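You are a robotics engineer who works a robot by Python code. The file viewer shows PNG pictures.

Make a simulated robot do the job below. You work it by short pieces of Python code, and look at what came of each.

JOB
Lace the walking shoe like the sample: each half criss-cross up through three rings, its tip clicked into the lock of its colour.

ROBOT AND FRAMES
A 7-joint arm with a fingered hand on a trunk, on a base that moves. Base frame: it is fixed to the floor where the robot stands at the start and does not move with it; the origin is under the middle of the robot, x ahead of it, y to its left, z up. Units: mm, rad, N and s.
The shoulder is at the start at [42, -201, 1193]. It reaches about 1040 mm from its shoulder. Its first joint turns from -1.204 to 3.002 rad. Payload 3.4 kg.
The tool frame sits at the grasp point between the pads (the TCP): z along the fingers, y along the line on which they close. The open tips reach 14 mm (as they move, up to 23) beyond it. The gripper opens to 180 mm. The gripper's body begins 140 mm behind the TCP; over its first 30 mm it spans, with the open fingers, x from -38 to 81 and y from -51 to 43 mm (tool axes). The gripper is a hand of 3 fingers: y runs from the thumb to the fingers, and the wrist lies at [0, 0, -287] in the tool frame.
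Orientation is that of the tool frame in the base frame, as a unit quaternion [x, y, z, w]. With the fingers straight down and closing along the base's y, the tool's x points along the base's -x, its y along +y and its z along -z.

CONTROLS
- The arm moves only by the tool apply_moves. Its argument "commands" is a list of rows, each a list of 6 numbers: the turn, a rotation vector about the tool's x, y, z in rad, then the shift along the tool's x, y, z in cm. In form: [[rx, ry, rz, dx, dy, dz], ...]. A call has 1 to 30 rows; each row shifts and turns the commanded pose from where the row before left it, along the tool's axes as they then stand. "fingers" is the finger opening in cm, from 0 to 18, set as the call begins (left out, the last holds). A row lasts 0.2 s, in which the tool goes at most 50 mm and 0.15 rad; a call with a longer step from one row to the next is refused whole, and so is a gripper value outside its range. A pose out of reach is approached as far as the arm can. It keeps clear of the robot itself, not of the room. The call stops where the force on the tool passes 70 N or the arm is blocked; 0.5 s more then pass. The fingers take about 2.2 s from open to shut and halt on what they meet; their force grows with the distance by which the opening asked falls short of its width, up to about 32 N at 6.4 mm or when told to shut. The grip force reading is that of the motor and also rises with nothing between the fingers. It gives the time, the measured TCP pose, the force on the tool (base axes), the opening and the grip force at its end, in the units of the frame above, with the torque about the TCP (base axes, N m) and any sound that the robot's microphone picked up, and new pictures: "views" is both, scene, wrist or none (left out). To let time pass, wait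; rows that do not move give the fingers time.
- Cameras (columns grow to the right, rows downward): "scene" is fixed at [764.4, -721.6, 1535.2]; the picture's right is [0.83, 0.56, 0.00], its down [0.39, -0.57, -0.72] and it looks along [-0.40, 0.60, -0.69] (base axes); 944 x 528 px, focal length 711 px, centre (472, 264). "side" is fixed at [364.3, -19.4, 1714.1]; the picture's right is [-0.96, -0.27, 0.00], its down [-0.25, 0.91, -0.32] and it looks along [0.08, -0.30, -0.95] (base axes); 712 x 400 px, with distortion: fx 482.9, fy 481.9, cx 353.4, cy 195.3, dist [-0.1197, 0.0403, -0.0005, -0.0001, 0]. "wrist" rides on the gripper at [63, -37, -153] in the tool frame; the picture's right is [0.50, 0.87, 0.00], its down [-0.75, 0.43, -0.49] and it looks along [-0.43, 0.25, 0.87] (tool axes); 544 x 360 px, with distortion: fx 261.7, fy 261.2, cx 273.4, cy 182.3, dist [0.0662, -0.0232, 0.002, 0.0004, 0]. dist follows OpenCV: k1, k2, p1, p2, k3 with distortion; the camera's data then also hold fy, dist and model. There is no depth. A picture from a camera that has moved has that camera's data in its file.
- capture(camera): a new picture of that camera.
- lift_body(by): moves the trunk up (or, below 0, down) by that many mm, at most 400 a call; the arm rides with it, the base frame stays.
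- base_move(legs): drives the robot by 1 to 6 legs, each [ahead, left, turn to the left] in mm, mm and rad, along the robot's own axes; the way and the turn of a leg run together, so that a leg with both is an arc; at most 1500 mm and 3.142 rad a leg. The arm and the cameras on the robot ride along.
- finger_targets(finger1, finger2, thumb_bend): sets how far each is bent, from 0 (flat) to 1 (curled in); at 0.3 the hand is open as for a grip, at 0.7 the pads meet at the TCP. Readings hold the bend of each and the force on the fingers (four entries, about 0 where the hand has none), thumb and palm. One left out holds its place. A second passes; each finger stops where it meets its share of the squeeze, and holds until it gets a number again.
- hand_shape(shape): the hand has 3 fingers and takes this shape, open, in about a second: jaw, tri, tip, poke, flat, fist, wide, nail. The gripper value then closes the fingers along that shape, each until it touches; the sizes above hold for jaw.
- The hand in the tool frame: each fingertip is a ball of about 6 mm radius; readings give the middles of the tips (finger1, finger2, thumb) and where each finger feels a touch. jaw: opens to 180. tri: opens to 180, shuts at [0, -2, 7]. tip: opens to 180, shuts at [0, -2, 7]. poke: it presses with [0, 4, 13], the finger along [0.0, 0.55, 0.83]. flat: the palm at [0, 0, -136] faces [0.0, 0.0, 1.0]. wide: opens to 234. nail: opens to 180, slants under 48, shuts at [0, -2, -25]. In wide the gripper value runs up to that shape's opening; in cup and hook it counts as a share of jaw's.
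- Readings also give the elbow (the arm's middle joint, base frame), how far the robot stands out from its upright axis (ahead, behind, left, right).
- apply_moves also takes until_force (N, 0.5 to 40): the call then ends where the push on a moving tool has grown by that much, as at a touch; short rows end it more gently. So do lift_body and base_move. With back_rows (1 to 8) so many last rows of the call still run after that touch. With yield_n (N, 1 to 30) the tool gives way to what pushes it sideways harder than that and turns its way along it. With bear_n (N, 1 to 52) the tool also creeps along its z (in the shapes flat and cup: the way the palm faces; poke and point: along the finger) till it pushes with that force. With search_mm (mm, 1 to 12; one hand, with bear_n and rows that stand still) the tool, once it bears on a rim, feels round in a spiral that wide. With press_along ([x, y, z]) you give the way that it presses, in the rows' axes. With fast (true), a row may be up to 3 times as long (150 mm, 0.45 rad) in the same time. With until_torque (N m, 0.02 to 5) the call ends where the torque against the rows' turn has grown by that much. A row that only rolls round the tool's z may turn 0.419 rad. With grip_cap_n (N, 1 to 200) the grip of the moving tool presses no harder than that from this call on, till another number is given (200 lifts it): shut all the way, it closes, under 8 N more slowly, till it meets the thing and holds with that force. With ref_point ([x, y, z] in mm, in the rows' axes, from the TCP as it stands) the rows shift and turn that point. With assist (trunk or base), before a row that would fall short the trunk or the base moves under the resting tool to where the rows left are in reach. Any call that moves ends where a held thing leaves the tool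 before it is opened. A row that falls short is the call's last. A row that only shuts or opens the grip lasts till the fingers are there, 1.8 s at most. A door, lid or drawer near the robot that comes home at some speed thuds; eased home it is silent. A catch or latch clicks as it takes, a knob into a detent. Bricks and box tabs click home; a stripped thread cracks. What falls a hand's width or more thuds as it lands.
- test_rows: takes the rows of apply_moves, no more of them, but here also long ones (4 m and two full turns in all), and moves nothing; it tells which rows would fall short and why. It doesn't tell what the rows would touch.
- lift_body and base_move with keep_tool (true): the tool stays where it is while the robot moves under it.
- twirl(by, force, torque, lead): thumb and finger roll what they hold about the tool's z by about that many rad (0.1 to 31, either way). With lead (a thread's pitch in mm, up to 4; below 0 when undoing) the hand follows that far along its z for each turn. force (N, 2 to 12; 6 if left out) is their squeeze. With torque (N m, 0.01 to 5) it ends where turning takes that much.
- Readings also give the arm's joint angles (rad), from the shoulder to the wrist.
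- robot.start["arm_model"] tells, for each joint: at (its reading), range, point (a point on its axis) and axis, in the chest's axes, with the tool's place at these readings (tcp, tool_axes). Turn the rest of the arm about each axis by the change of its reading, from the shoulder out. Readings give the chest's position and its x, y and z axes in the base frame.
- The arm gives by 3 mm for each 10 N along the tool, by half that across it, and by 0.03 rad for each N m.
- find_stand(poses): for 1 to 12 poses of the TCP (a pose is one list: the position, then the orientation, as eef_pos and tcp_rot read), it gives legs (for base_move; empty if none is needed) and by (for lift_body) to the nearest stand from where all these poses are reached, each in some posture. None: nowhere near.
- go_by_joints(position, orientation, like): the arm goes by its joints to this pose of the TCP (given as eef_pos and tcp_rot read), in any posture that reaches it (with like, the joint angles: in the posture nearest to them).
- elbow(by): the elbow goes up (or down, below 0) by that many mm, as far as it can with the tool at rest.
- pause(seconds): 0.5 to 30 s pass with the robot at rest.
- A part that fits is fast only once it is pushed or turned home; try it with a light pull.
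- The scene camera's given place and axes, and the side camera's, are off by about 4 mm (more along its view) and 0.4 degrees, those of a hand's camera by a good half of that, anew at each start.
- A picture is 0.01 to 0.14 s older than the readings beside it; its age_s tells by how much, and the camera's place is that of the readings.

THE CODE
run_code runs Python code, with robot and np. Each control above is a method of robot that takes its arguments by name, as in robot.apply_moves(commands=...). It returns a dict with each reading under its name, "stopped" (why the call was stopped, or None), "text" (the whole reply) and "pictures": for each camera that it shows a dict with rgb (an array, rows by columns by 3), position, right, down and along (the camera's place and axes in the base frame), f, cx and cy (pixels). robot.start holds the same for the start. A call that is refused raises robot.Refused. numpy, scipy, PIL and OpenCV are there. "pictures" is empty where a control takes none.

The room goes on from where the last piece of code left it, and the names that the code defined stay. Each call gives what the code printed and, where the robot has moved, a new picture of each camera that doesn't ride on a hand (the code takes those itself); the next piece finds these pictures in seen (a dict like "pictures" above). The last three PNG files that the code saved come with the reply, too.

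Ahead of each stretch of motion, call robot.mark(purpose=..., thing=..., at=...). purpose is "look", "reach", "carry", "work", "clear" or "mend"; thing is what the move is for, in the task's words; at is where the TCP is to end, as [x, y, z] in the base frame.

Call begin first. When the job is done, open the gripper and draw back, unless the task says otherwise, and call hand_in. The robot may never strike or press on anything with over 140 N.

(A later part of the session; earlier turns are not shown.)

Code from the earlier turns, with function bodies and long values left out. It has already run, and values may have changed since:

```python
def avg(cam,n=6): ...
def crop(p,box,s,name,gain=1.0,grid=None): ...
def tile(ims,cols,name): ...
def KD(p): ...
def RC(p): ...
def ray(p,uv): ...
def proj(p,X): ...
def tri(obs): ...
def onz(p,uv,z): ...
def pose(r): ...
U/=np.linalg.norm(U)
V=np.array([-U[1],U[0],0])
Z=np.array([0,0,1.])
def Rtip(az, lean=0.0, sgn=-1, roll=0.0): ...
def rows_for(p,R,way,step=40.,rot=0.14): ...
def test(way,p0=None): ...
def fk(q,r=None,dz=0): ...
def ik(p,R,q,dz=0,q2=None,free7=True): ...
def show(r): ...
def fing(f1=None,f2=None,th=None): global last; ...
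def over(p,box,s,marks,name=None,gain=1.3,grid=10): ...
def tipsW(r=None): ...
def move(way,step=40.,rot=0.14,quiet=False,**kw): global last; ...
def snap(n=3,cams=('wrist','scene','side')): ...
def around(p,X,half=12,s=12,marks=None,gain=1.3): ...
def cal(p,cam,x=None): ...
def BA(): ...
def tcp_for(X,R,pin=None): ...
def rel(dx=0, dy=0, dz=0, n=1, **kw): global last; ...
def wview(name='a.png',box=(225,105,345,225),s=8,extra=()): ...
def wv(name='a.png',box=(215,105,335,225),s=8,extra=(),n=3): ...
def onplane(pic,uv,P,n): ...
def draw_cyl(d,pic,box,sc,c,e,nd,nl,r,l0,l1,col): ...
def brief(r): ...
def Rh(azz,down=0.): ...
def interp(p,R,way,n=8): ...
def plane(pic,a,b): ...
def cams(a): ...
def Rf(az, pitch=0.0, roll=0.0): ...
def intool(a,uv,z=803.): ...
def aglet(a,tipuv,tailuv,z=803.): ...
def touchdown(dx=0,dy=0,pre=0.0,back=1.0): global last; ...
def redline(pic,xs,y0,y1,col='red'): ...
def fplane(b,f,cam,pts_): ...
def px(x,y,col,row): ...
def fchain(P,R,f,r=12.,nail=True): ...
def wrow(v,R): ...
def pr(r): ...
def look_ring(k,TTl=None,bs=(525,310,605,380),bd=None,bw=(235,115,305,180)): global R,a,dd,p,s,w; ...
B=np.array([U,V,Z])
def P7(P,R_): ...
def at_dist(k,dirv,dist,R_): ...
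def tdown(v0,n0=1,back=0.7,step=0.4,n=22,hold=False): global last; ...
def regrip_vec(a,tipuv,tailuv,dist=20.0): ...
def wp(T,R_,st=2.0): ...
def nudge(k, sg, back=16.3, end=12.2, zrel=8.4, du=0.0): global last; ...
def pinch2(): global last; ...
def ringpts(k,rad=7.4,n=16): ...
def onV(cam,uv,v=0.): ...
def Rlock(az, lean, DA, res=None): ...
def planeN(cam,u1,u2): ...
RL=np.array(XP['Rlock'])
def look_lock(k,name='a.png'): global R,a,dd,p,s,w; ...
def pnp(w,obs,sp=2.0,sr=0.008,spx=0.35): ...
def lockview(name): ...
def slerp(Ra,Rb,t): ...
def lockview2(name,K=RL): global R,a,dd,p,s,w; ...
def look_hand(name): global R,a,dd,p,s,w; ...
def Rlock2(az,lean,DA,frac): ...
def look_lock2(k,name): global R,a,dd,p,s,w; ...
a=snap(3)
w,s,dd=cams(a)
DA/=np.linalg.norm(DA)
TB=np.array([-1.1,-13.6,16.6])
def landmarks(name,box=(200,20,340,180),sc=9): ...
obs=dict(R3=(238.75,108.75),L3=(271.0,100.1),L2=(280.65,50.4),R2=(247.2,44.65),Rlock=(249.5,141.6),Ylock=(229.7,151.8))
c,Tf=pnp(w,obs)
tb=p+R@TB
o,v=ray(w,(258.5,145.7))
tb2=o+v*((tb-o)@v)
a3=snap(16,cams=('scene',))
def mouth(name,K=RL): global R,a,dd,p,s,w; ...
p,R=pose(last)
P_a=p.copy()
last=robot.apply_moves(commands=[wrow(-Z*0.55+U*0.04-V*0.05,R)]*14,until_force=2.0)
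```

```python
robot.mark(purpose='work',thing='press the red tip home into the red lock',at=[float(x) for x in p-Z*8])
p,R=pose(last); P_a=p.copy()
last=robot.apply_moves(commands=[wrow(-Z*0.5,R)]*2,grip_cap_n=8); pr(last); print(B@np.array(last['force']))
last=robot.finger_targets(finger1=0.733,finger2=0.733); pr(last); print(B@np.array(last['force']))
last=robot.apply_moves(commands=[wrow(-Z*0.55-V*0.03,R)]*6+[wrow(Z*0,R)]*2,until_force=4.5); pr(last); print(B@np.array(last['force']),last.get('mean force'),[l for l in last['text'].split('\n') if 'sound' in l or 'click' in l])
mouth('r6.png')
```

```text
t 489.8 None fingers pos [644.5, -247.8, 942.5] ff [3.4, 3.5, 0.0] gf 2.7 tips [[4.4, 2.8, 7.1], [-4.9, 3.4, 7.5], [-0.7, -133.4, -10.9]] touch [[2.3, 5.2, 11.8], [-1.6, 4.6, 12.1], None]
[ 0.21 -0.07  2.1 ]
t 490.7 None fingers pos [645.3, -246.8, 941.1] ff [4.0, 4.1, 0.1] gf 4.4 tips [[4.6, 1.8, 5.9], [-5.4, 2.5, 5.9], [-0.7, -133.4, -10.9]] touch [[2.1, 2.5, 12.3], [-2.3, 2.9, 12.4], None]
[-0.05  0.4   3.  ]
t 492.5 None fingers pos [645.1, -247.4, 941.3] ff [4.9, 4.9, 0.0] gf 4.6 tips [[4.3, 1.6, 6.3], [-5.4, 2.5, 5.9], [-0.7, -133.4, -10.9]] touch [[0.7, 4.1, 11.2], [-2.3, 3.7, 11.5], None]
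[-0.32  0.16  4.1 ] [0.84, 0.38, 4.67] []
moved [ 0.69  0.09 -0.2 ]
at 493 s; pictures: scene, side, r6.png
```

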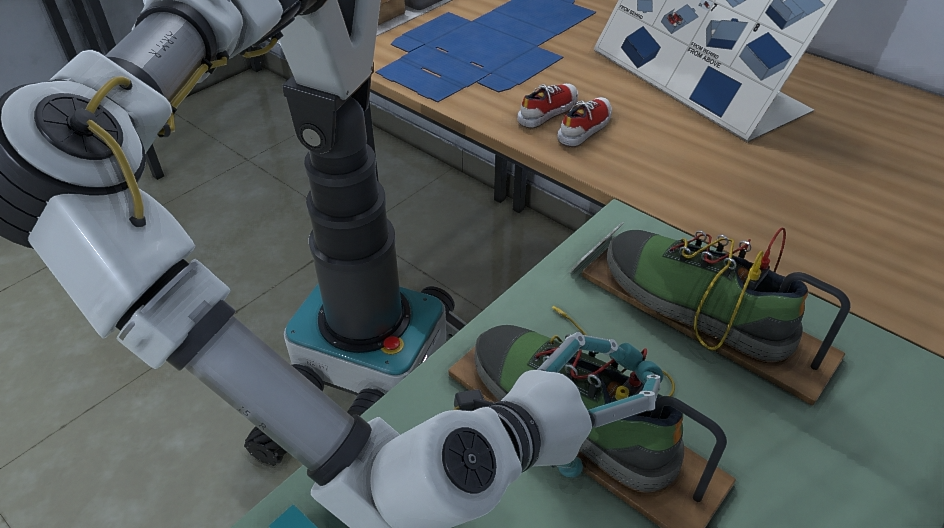

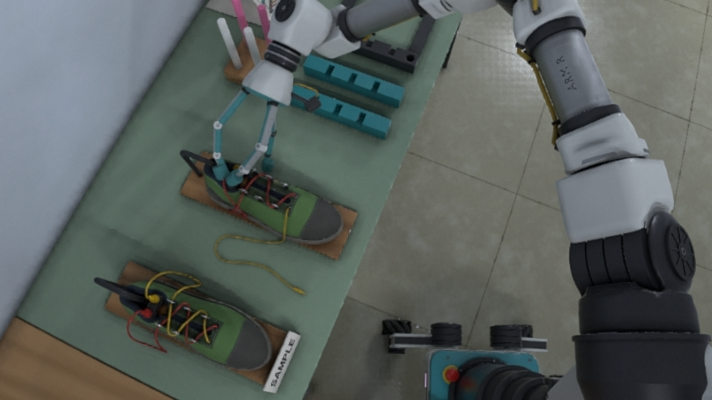

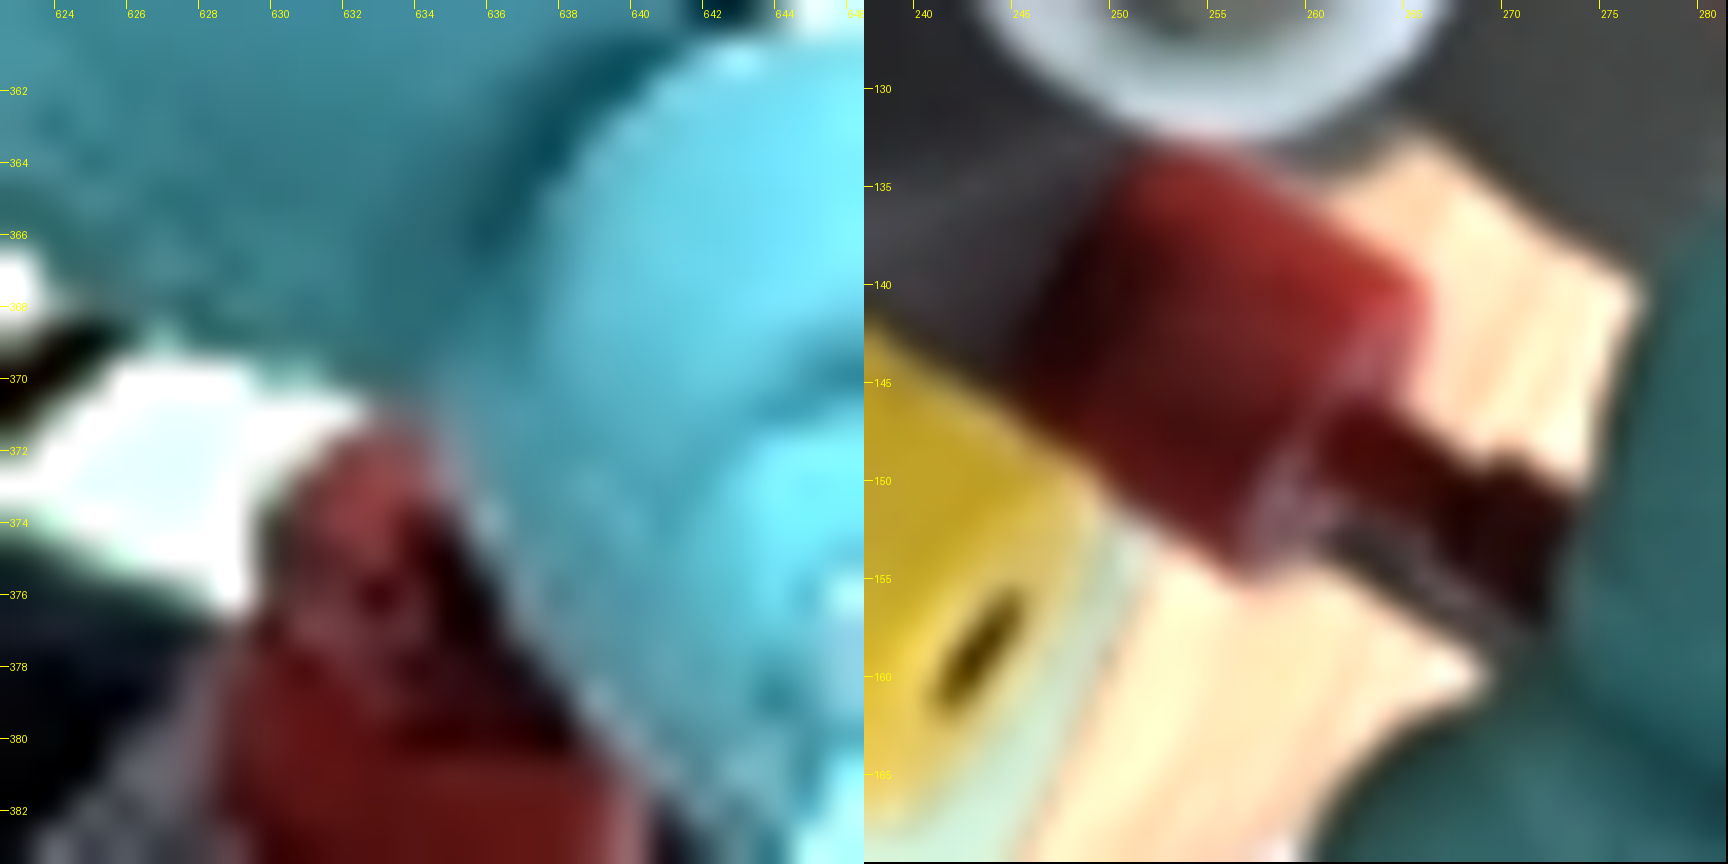

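```python
mouth('m200.png')
lockview2('lv200.png')
from PIL import Image
Image.fromarray(np.clip(a['scene']['rgb'],0,255).astype(np.uint8)).resize((1416,792)).save('sc200.png')
```

```text
moved [ 0.69  0.09 -0.2 ]
tcp-lock [ -0.46 -10.09  17.71]
at 493 s; pictures: m200.png, lv200.png, sc200.png
```

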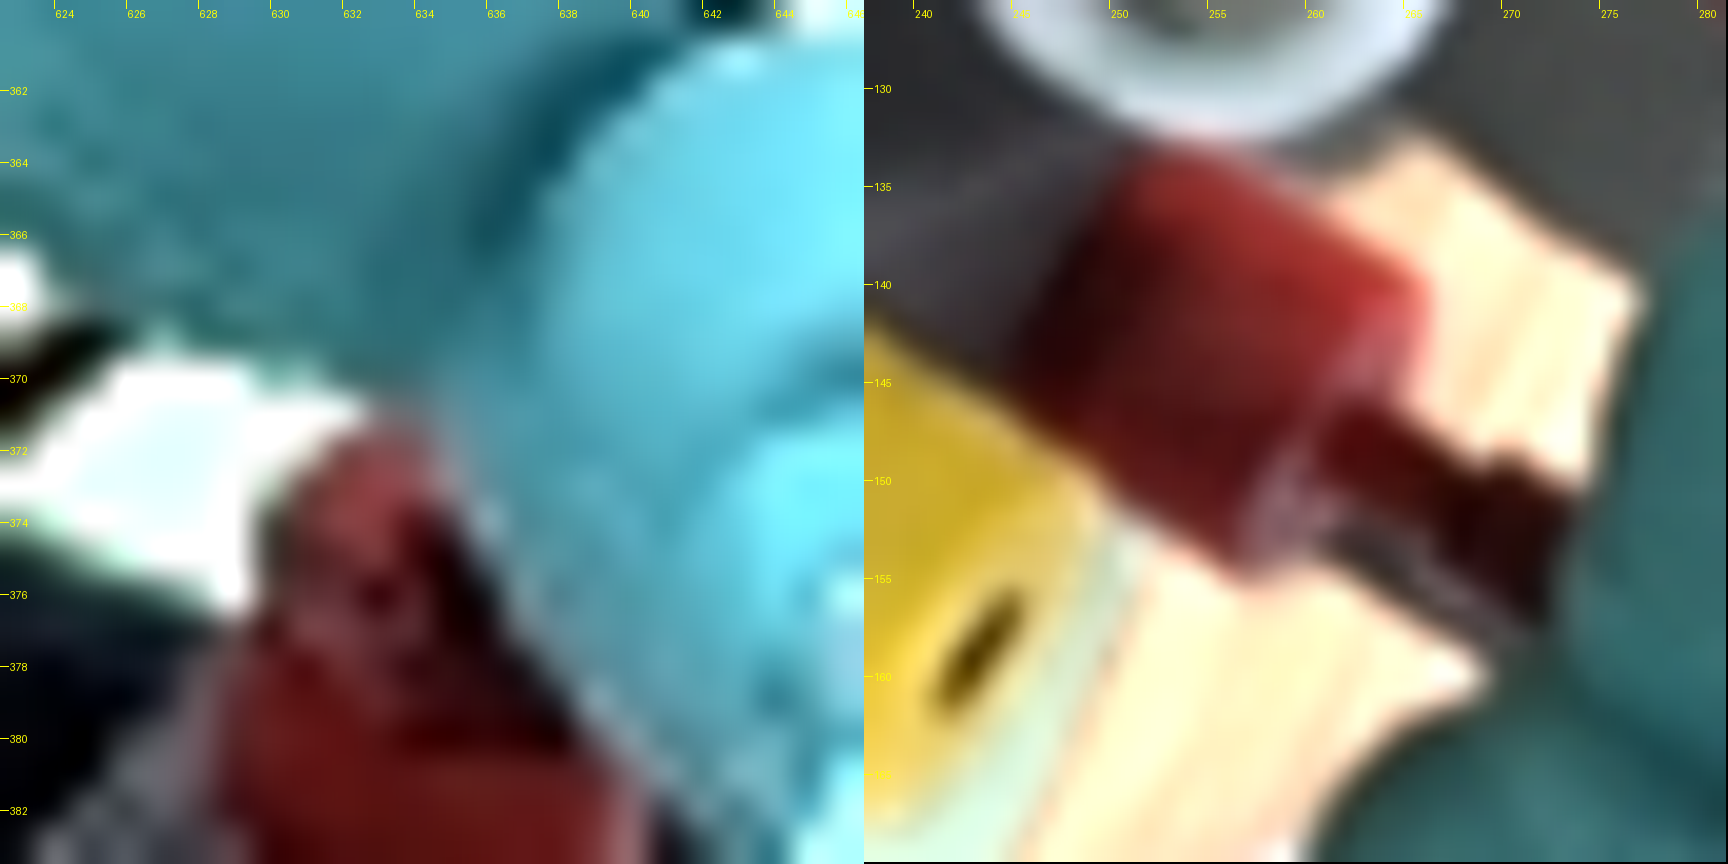

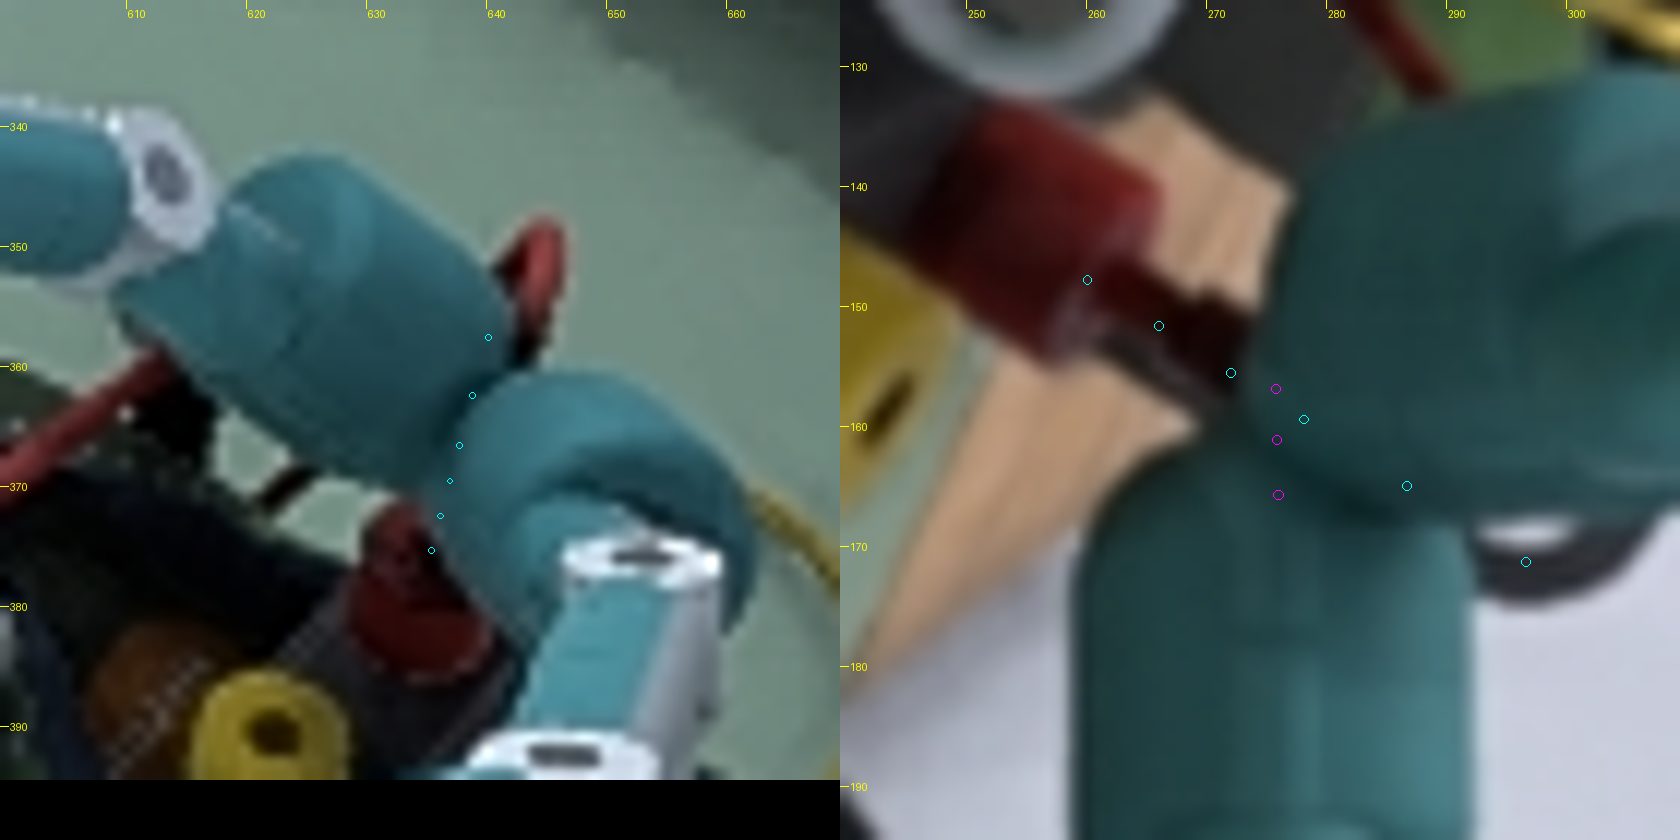

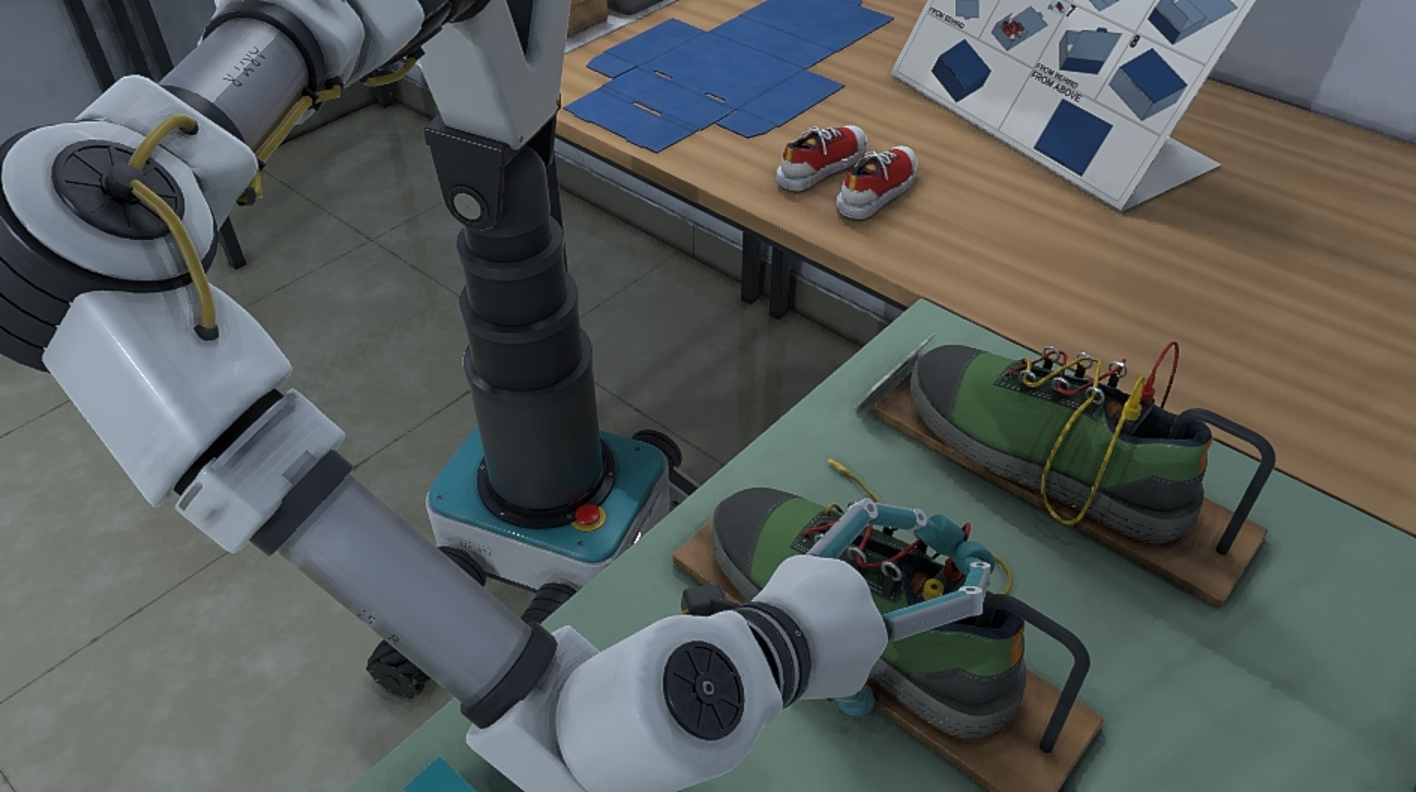

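```python
robot.mark(purpose='work',thing='press the red tip home into the red lock',at=[645.1,-247.4,935.5])
p,R=pose(last)
last=robot.apply_moves(commands=[wrow([0,0,-0.3],R)]*4+[[0]*6]*2)
print(last['text'][:700])
mouth('m201.png')
```

```text
clock: 494.0
eef_pos: [645.4, -247.6, 938.6]
tcp_rot: [0.116, 0.827, 0.548, 0.041]
force: [0.0, 0.8, 5.2]
mean force: [-0.12, 0.47, 4.81]
ft_torque: [0.08, -0.03, -0.01]
grip_width: 121.7
gripper_force: 5.0
shape: fingers
bend: [0.7, 0.7, 0.04]
finger forces: [4.9, 5.2, 0.0, 0.1, 0.0, 0.0]
fingertips: [[4.6, 2.8, 5.1], [-5.9, 2.8, 7.2], [-0.7, -133.4, -10.9]]
touch: [[1.3, 5.5, 11.3], [-2.1, 3.5, 12.2], -]
joint angles: [-0.941, 1.803, 0.316, 1.449, 0.14, 1.031, 1.07]
elbow: [264.4, -528.8, 1221.5]
joints allow a turn about the tool's z of: [2.618, -4.014]
trunk travel left (down, up): [-301.0, 241.0]
robot x, y, heading: [-1.7, 2.5, 0.218]
stands out: [608.0, 291.0, 270.0, 680.0]
chest posi
moved [ 1.02 -0.08 -2.9 ]
at 494 s; pictures: scene, side, m201.png
```

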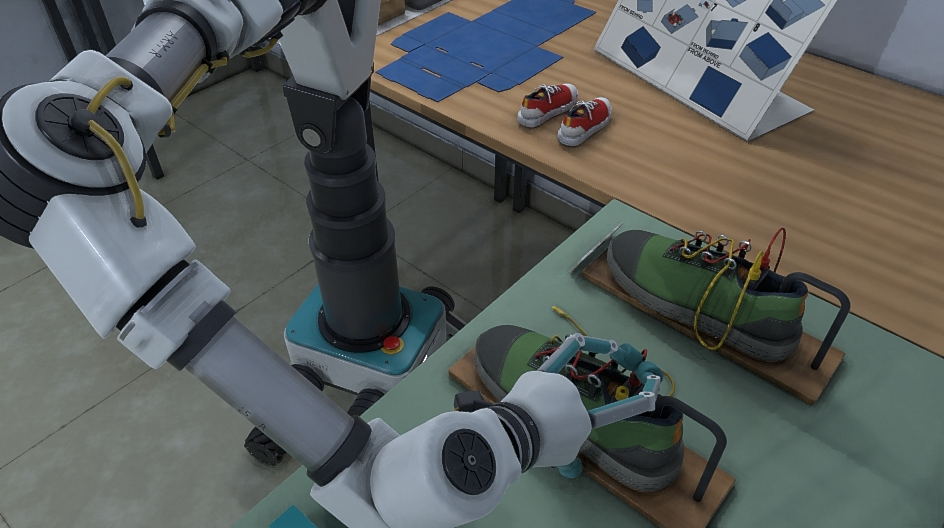

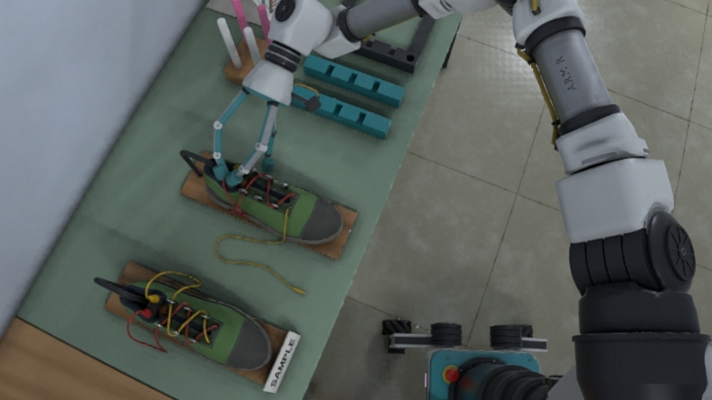

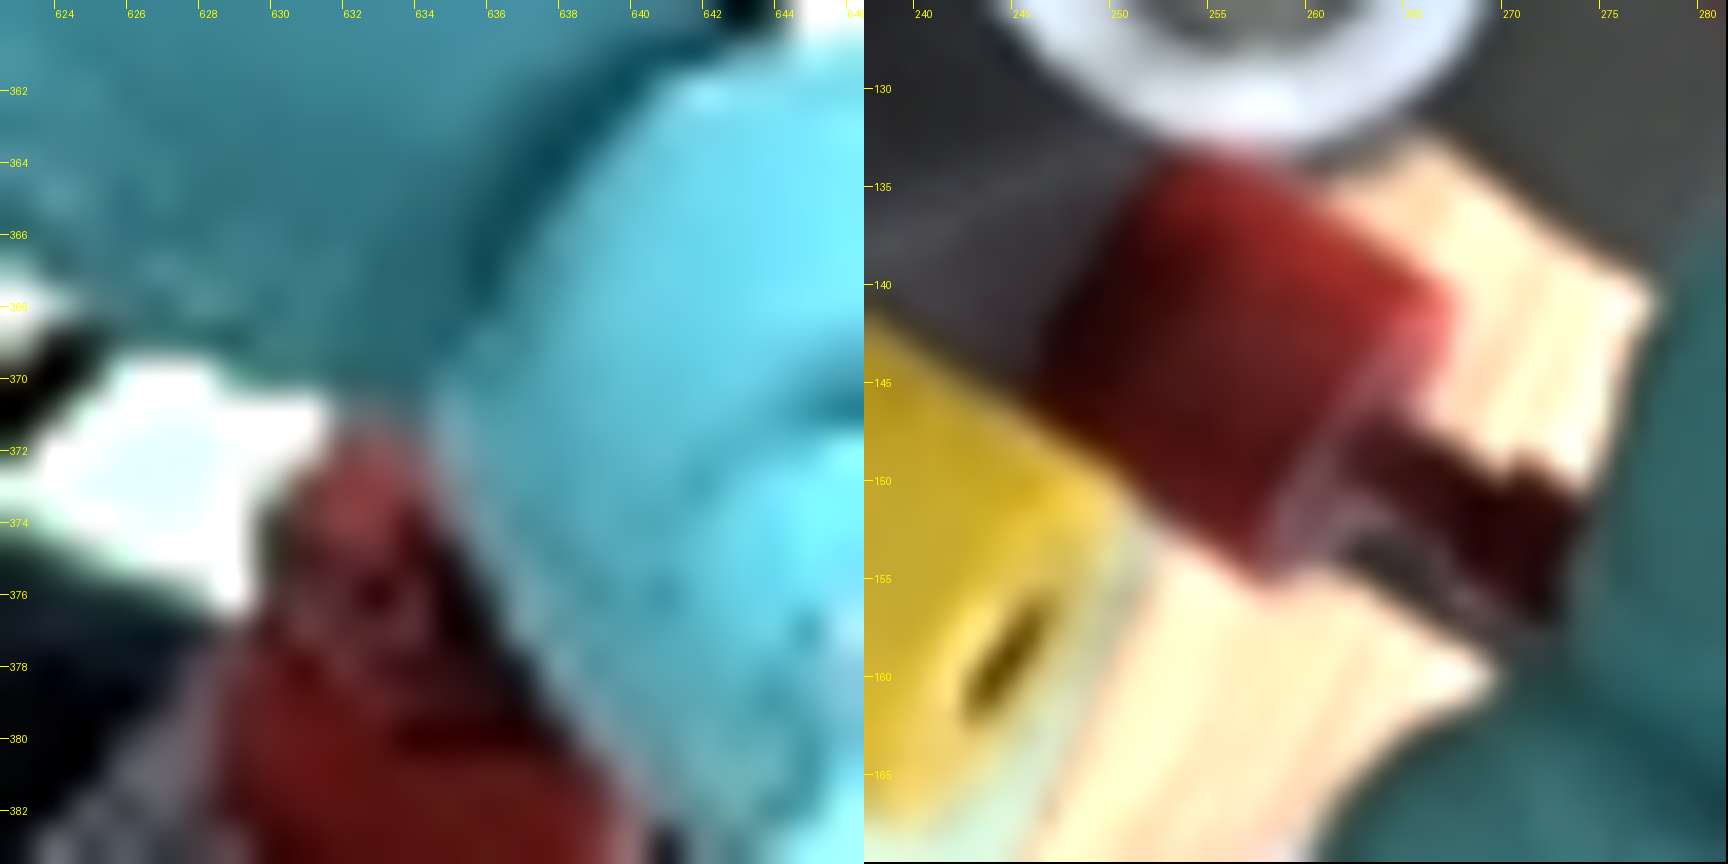

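```python
last=robot.pause(seconds=3)
print(last['text'][:520])
mouth('m202.png')
```

```text
clock: 497.0
eef_pos: [644.8, -248.6, 939.7]
tcp_rot: [0.116, 0.827, 0.548, 0.041]
force: [0.1, 0.5, 5.3]
mean force: [0.27, 0.19, 4.72]
ft_torque: [0.04, 0.01, -0.01]
grip_width: 121.7
gripper_force: 5.1
shape: fingers
bend: [0.7, 0.7, 0.04]
finger forces: [5.0, 5.1, 0.0, 0.0, 0.0, 0.1]
fingertips: [[4.6, 2.8, 5.1], [-4.8, 3.0, 5.8], [-0.7, -133.4, -10.9]]
touch: [[1.4, 5.1, 10.9], [-1.9, 3.8, 10.5], -]
joint angles: [-0.939, 1.801, 0.316, 1.45, 0.138, 1.031, 1.072]
elbow: [261.5, -528.8, 1222.5]
trunk travel left
moved [ 0.54 -1.14 -1.8 ]
at 497 s; pictures: scene, side, m202.png
```

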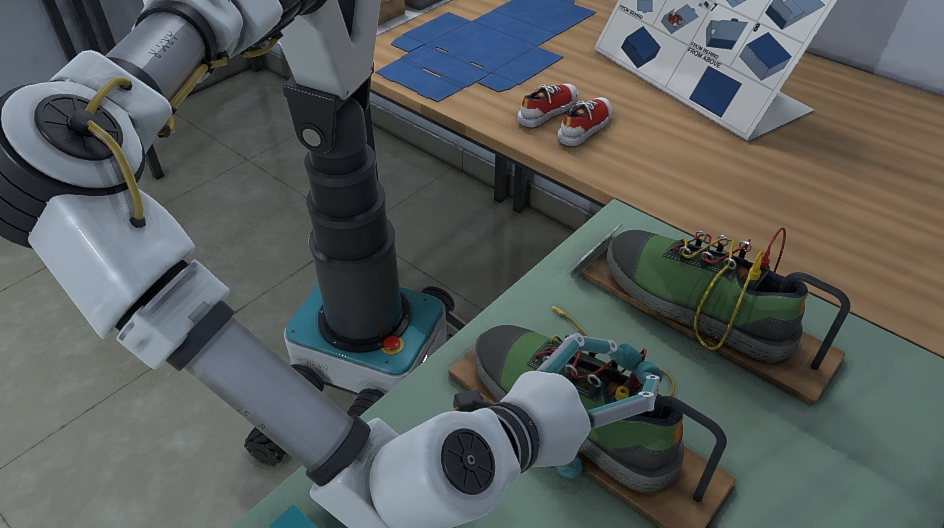

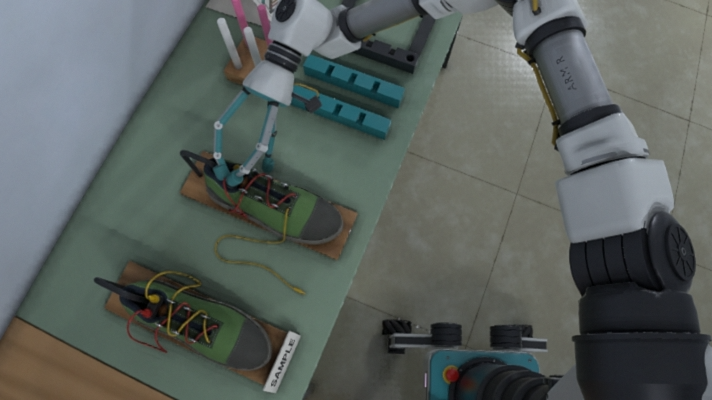

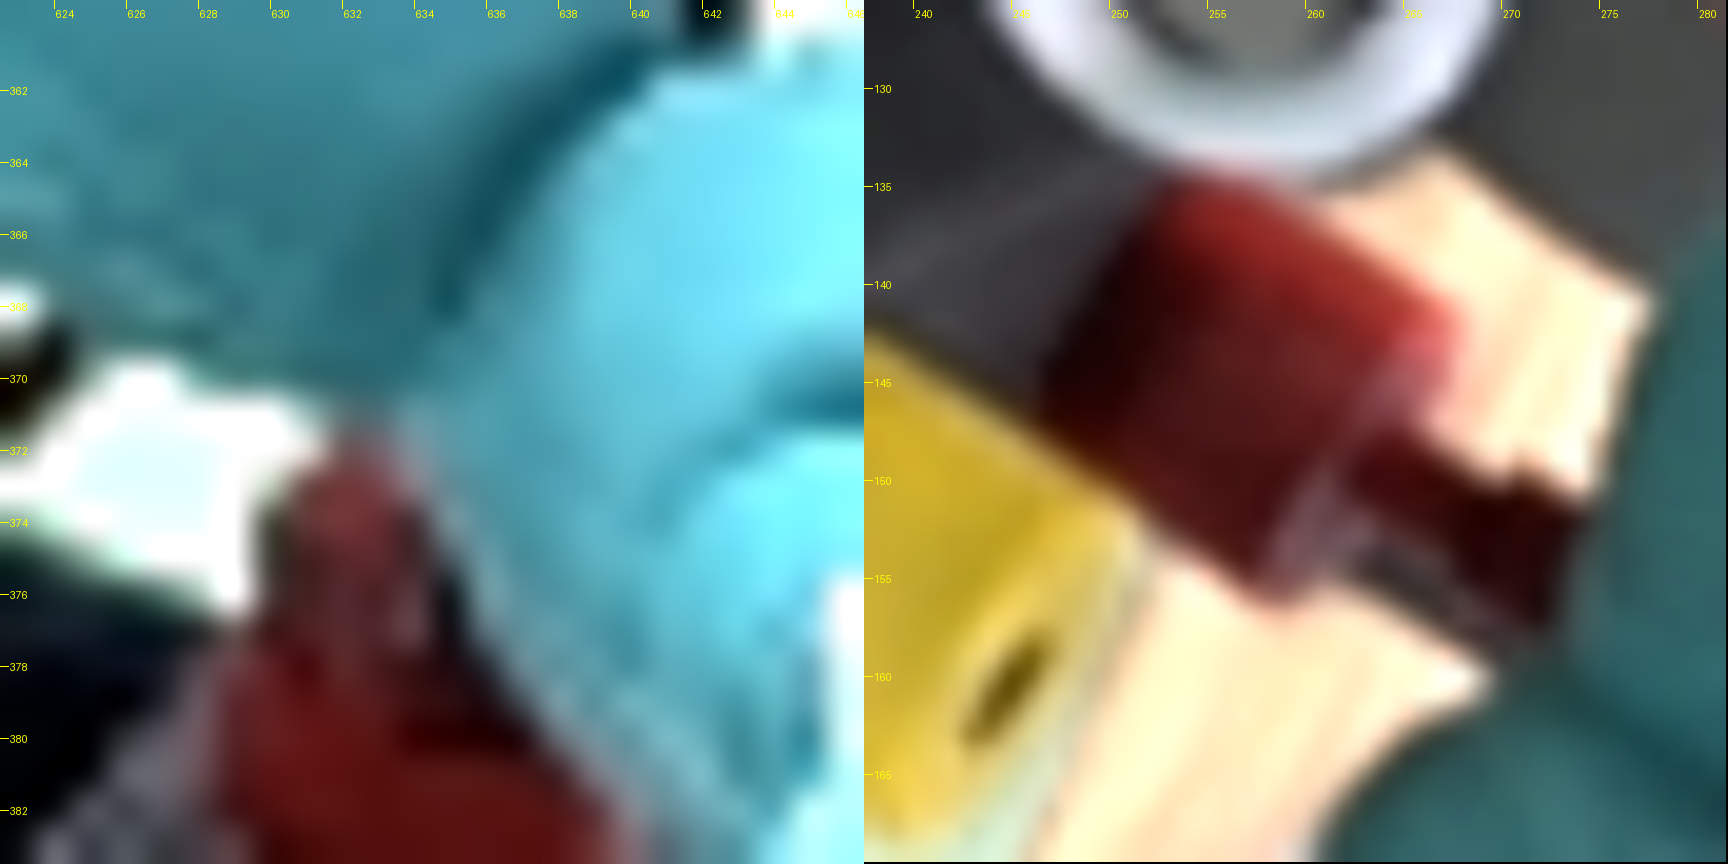

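```python
p,R=pose(last)
last=robot.apply_moves(commands=[wrow([0,0,-0.25],R)]*6+[[0]*6]*3)
print(last['text'][:520]); print([l for l in last['text'].split('\n') if 'sound' in l.lower() or 'click' in l.lower()])
mouth('m203.png')
```

```text
clock: 498.9
eef_pos: [644.0, -246.1, 936.8]
tcp_rot: [0.116, 0.827, 0.548, 0.041]
force: [0.0, -0.2, 5.6]
mean force: [0.23, -0.39, 5.97]
ft_torque: [0.05, 0.0, -0.01]
grip_width: 121.9
gripper_force: 4.4
shape: fingers
bend: [0.7, 0.7, 0.04]
finger forces: [5.4, 5.6, 0.0, 0.0, 0.0, 0.0]
fingertips: [[4.6, 2.8, 5.1], [-4.8, 3.0, 5.8], [-0.7, -133.4, -10.9]]
touch: [[0.6, 5.2, 11.3], [-2.0, 4.6, 11.2], -]
joint angles: [-0.946, 1.805, 0.318, 1.45, 0.145, 1.03, 1.065]
elbow: [263.6, -528.5, 1221.9]
joints allow a tu
[]
moved [-0.56  1.24 -4.7 ]
at 499 s; pictures: scene, side, m203.png
```

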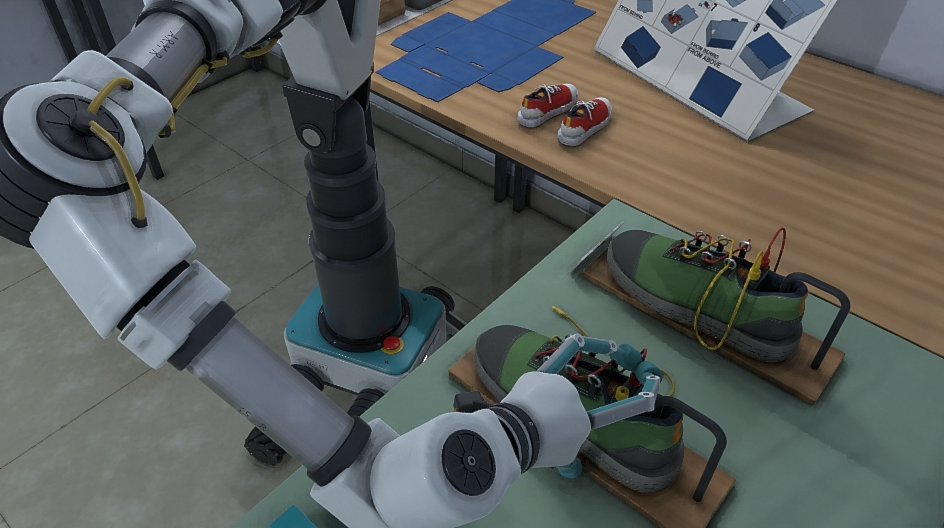

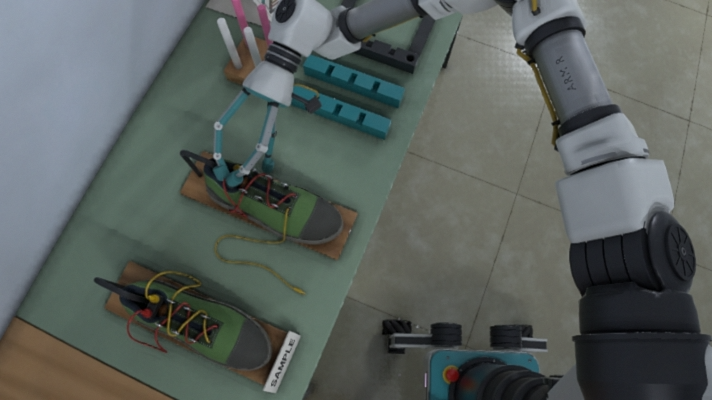

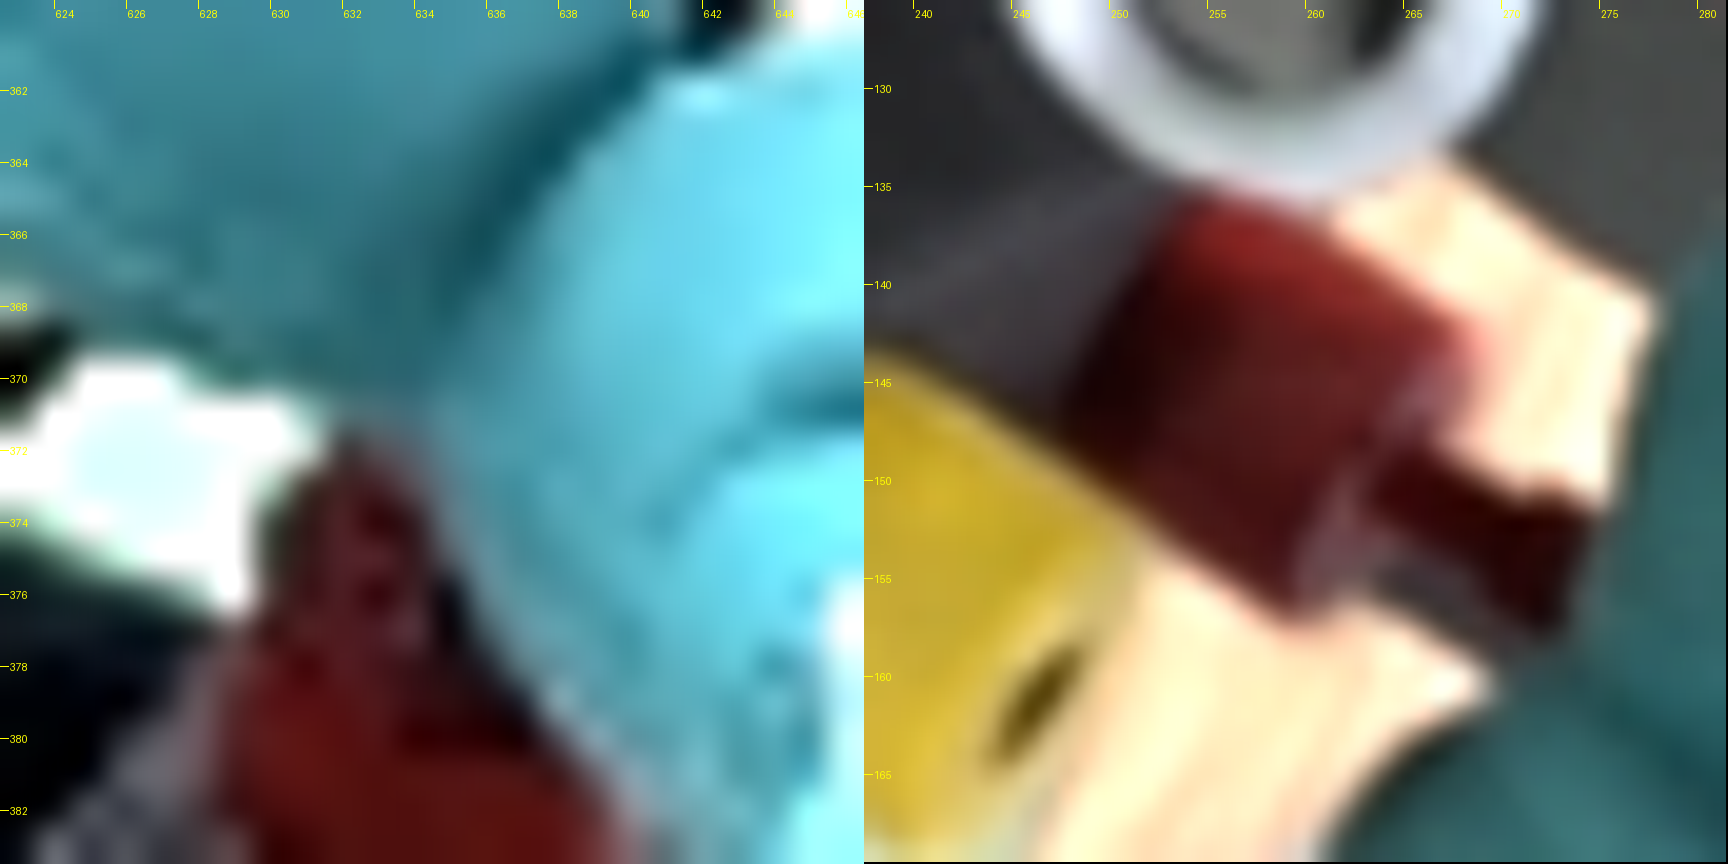

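```python
p,R=pose(last)
last=robot.apply_moves(commands=[wrow([0,0,-0.25],R)]*6+[[0]*6]*3)
print(last['text'][:520]); print([l for l in last['text'].split('\n') if 'sound' in l.lower() or 'click' in l.lower()])
mouth('m204.png')
```

```text
clock: 500.8
eef_pos: [643.4, -247.0, 936.0]
tcp_rot: [0.116, 0.827, 0.548, 0.041]
force: [0.1, -0.8, 5.6]
mean force: [-0.01, -0.8, 6.22]
ft_torque: [0.05, -0.07, -0.03]
grip_width: 122.0
gripper_force: 5.7
shape: fingers
bend: [0.7, 0.7, 0.04]
finger forces: [5.4, 5.6, 0.1, 0.1, 0.0, 0.1]
fingertips: [[4.6, 2.8, 5.1], [-4.8, 3.0, 5.8], [-0.7, -133.4, -10.9]]
touch: [[1.2, 4.8, 11.1], [-2.4, 4.3, 11.1], -]
joint angles: [-0.915, 1.826, 0.257, 1.456, 0.185, 1.03, 1.033]
elbow: [267.2, -526.4, 1232.1]
joints allow a
[]
moved [-1.04  0.27 -5.5 ]
at 501 s; pictures: scene, side, m204.png
```

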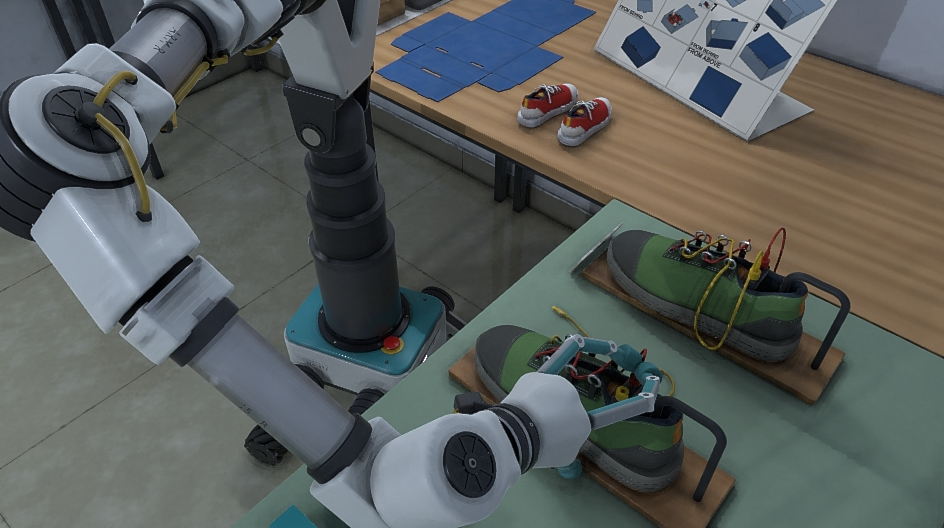

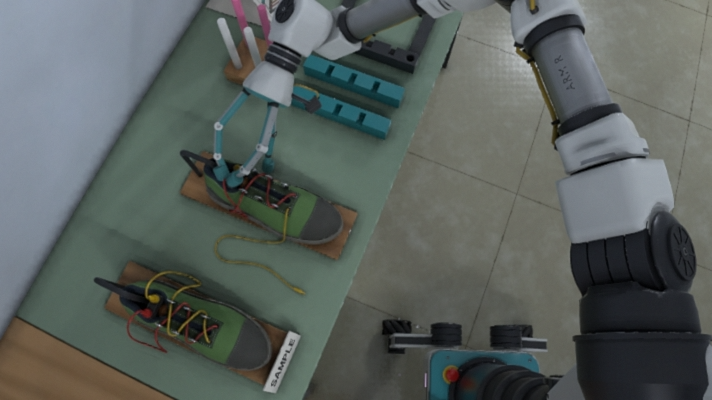

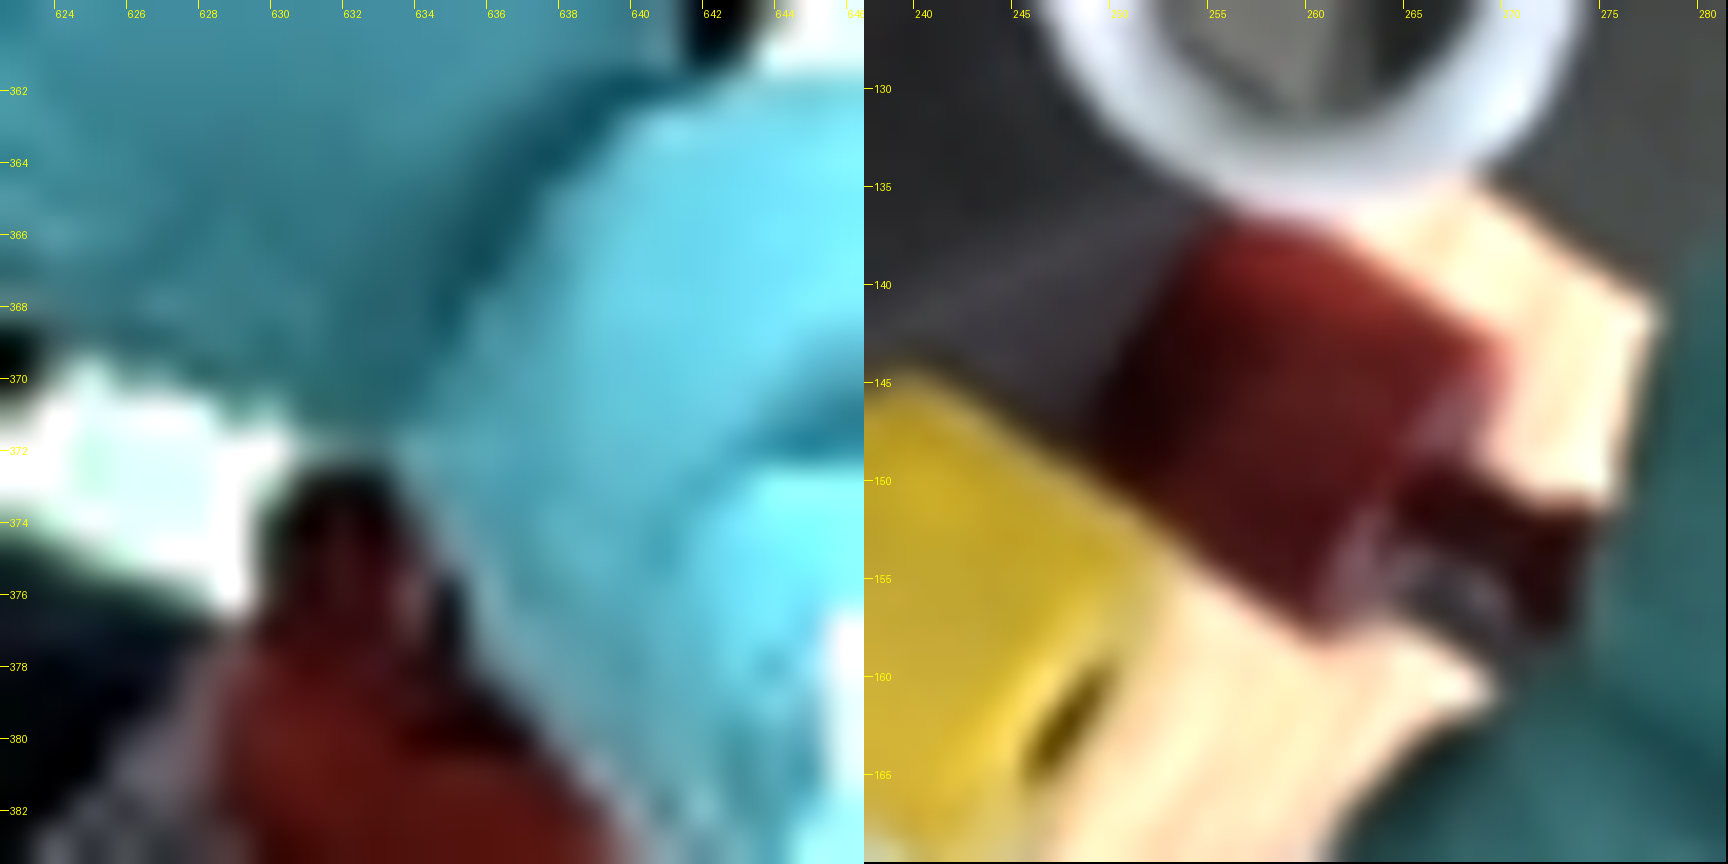

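```python
p,R=pose(last)
rows=[wrow(Z*0.4,R)]
seq=[1,1,0,-1,-1,-1,-1,0,1,1,1,1,0,-1,-1,-1,-1,0,1,1]
rows+=[wrow(U*s_*0.9,R) for s_ in seq]+[[0]*6]*3
last=robot.apply_moves(commands=rows)
print(last['text'][:520]); print([l for l in last['text'].split('\n') if 'sound' in l.lower() or 'click' in l.lower()])
mouth('m205.png')
```

```text
clock: 505.7
eef_pos: [643.9, -246.8, 935.5]
tcp_rot: [0.116, 0.828, 0.547, 0.04]
force: [-0.6, -0.8, 3.7]
mean force: [-0.09, -0.45, 3.72]
ft_torque: [0.05, -0.04, -0.02]
grip_width: 121.7
gripper_force: 4.6
shape: fingers
bend: [0.7, 0.7, 0.04]
finger forces: [4.2, 4.1, 0.0, 0.0, 0.0, 0.0]
fingertips: [[4.8, 3.2, 6.4], [-4.8, 3.0, 5.8], [-0.7, -133.4, -10.9]]
touch: [[1.2, 3.7, 10.6], [-2.2, 4.6, 11.0], -]
joint angles: [-0.911, 1.826, 0.253, 1.457, 0.183, 1.03, 1.033]
elbow: [263.8, -524.1, 1229.1]
joints allow 
[]
moved [-0.57  0.53 -6.  ]
at 506 s; pictures: scene, side, m205.png
```

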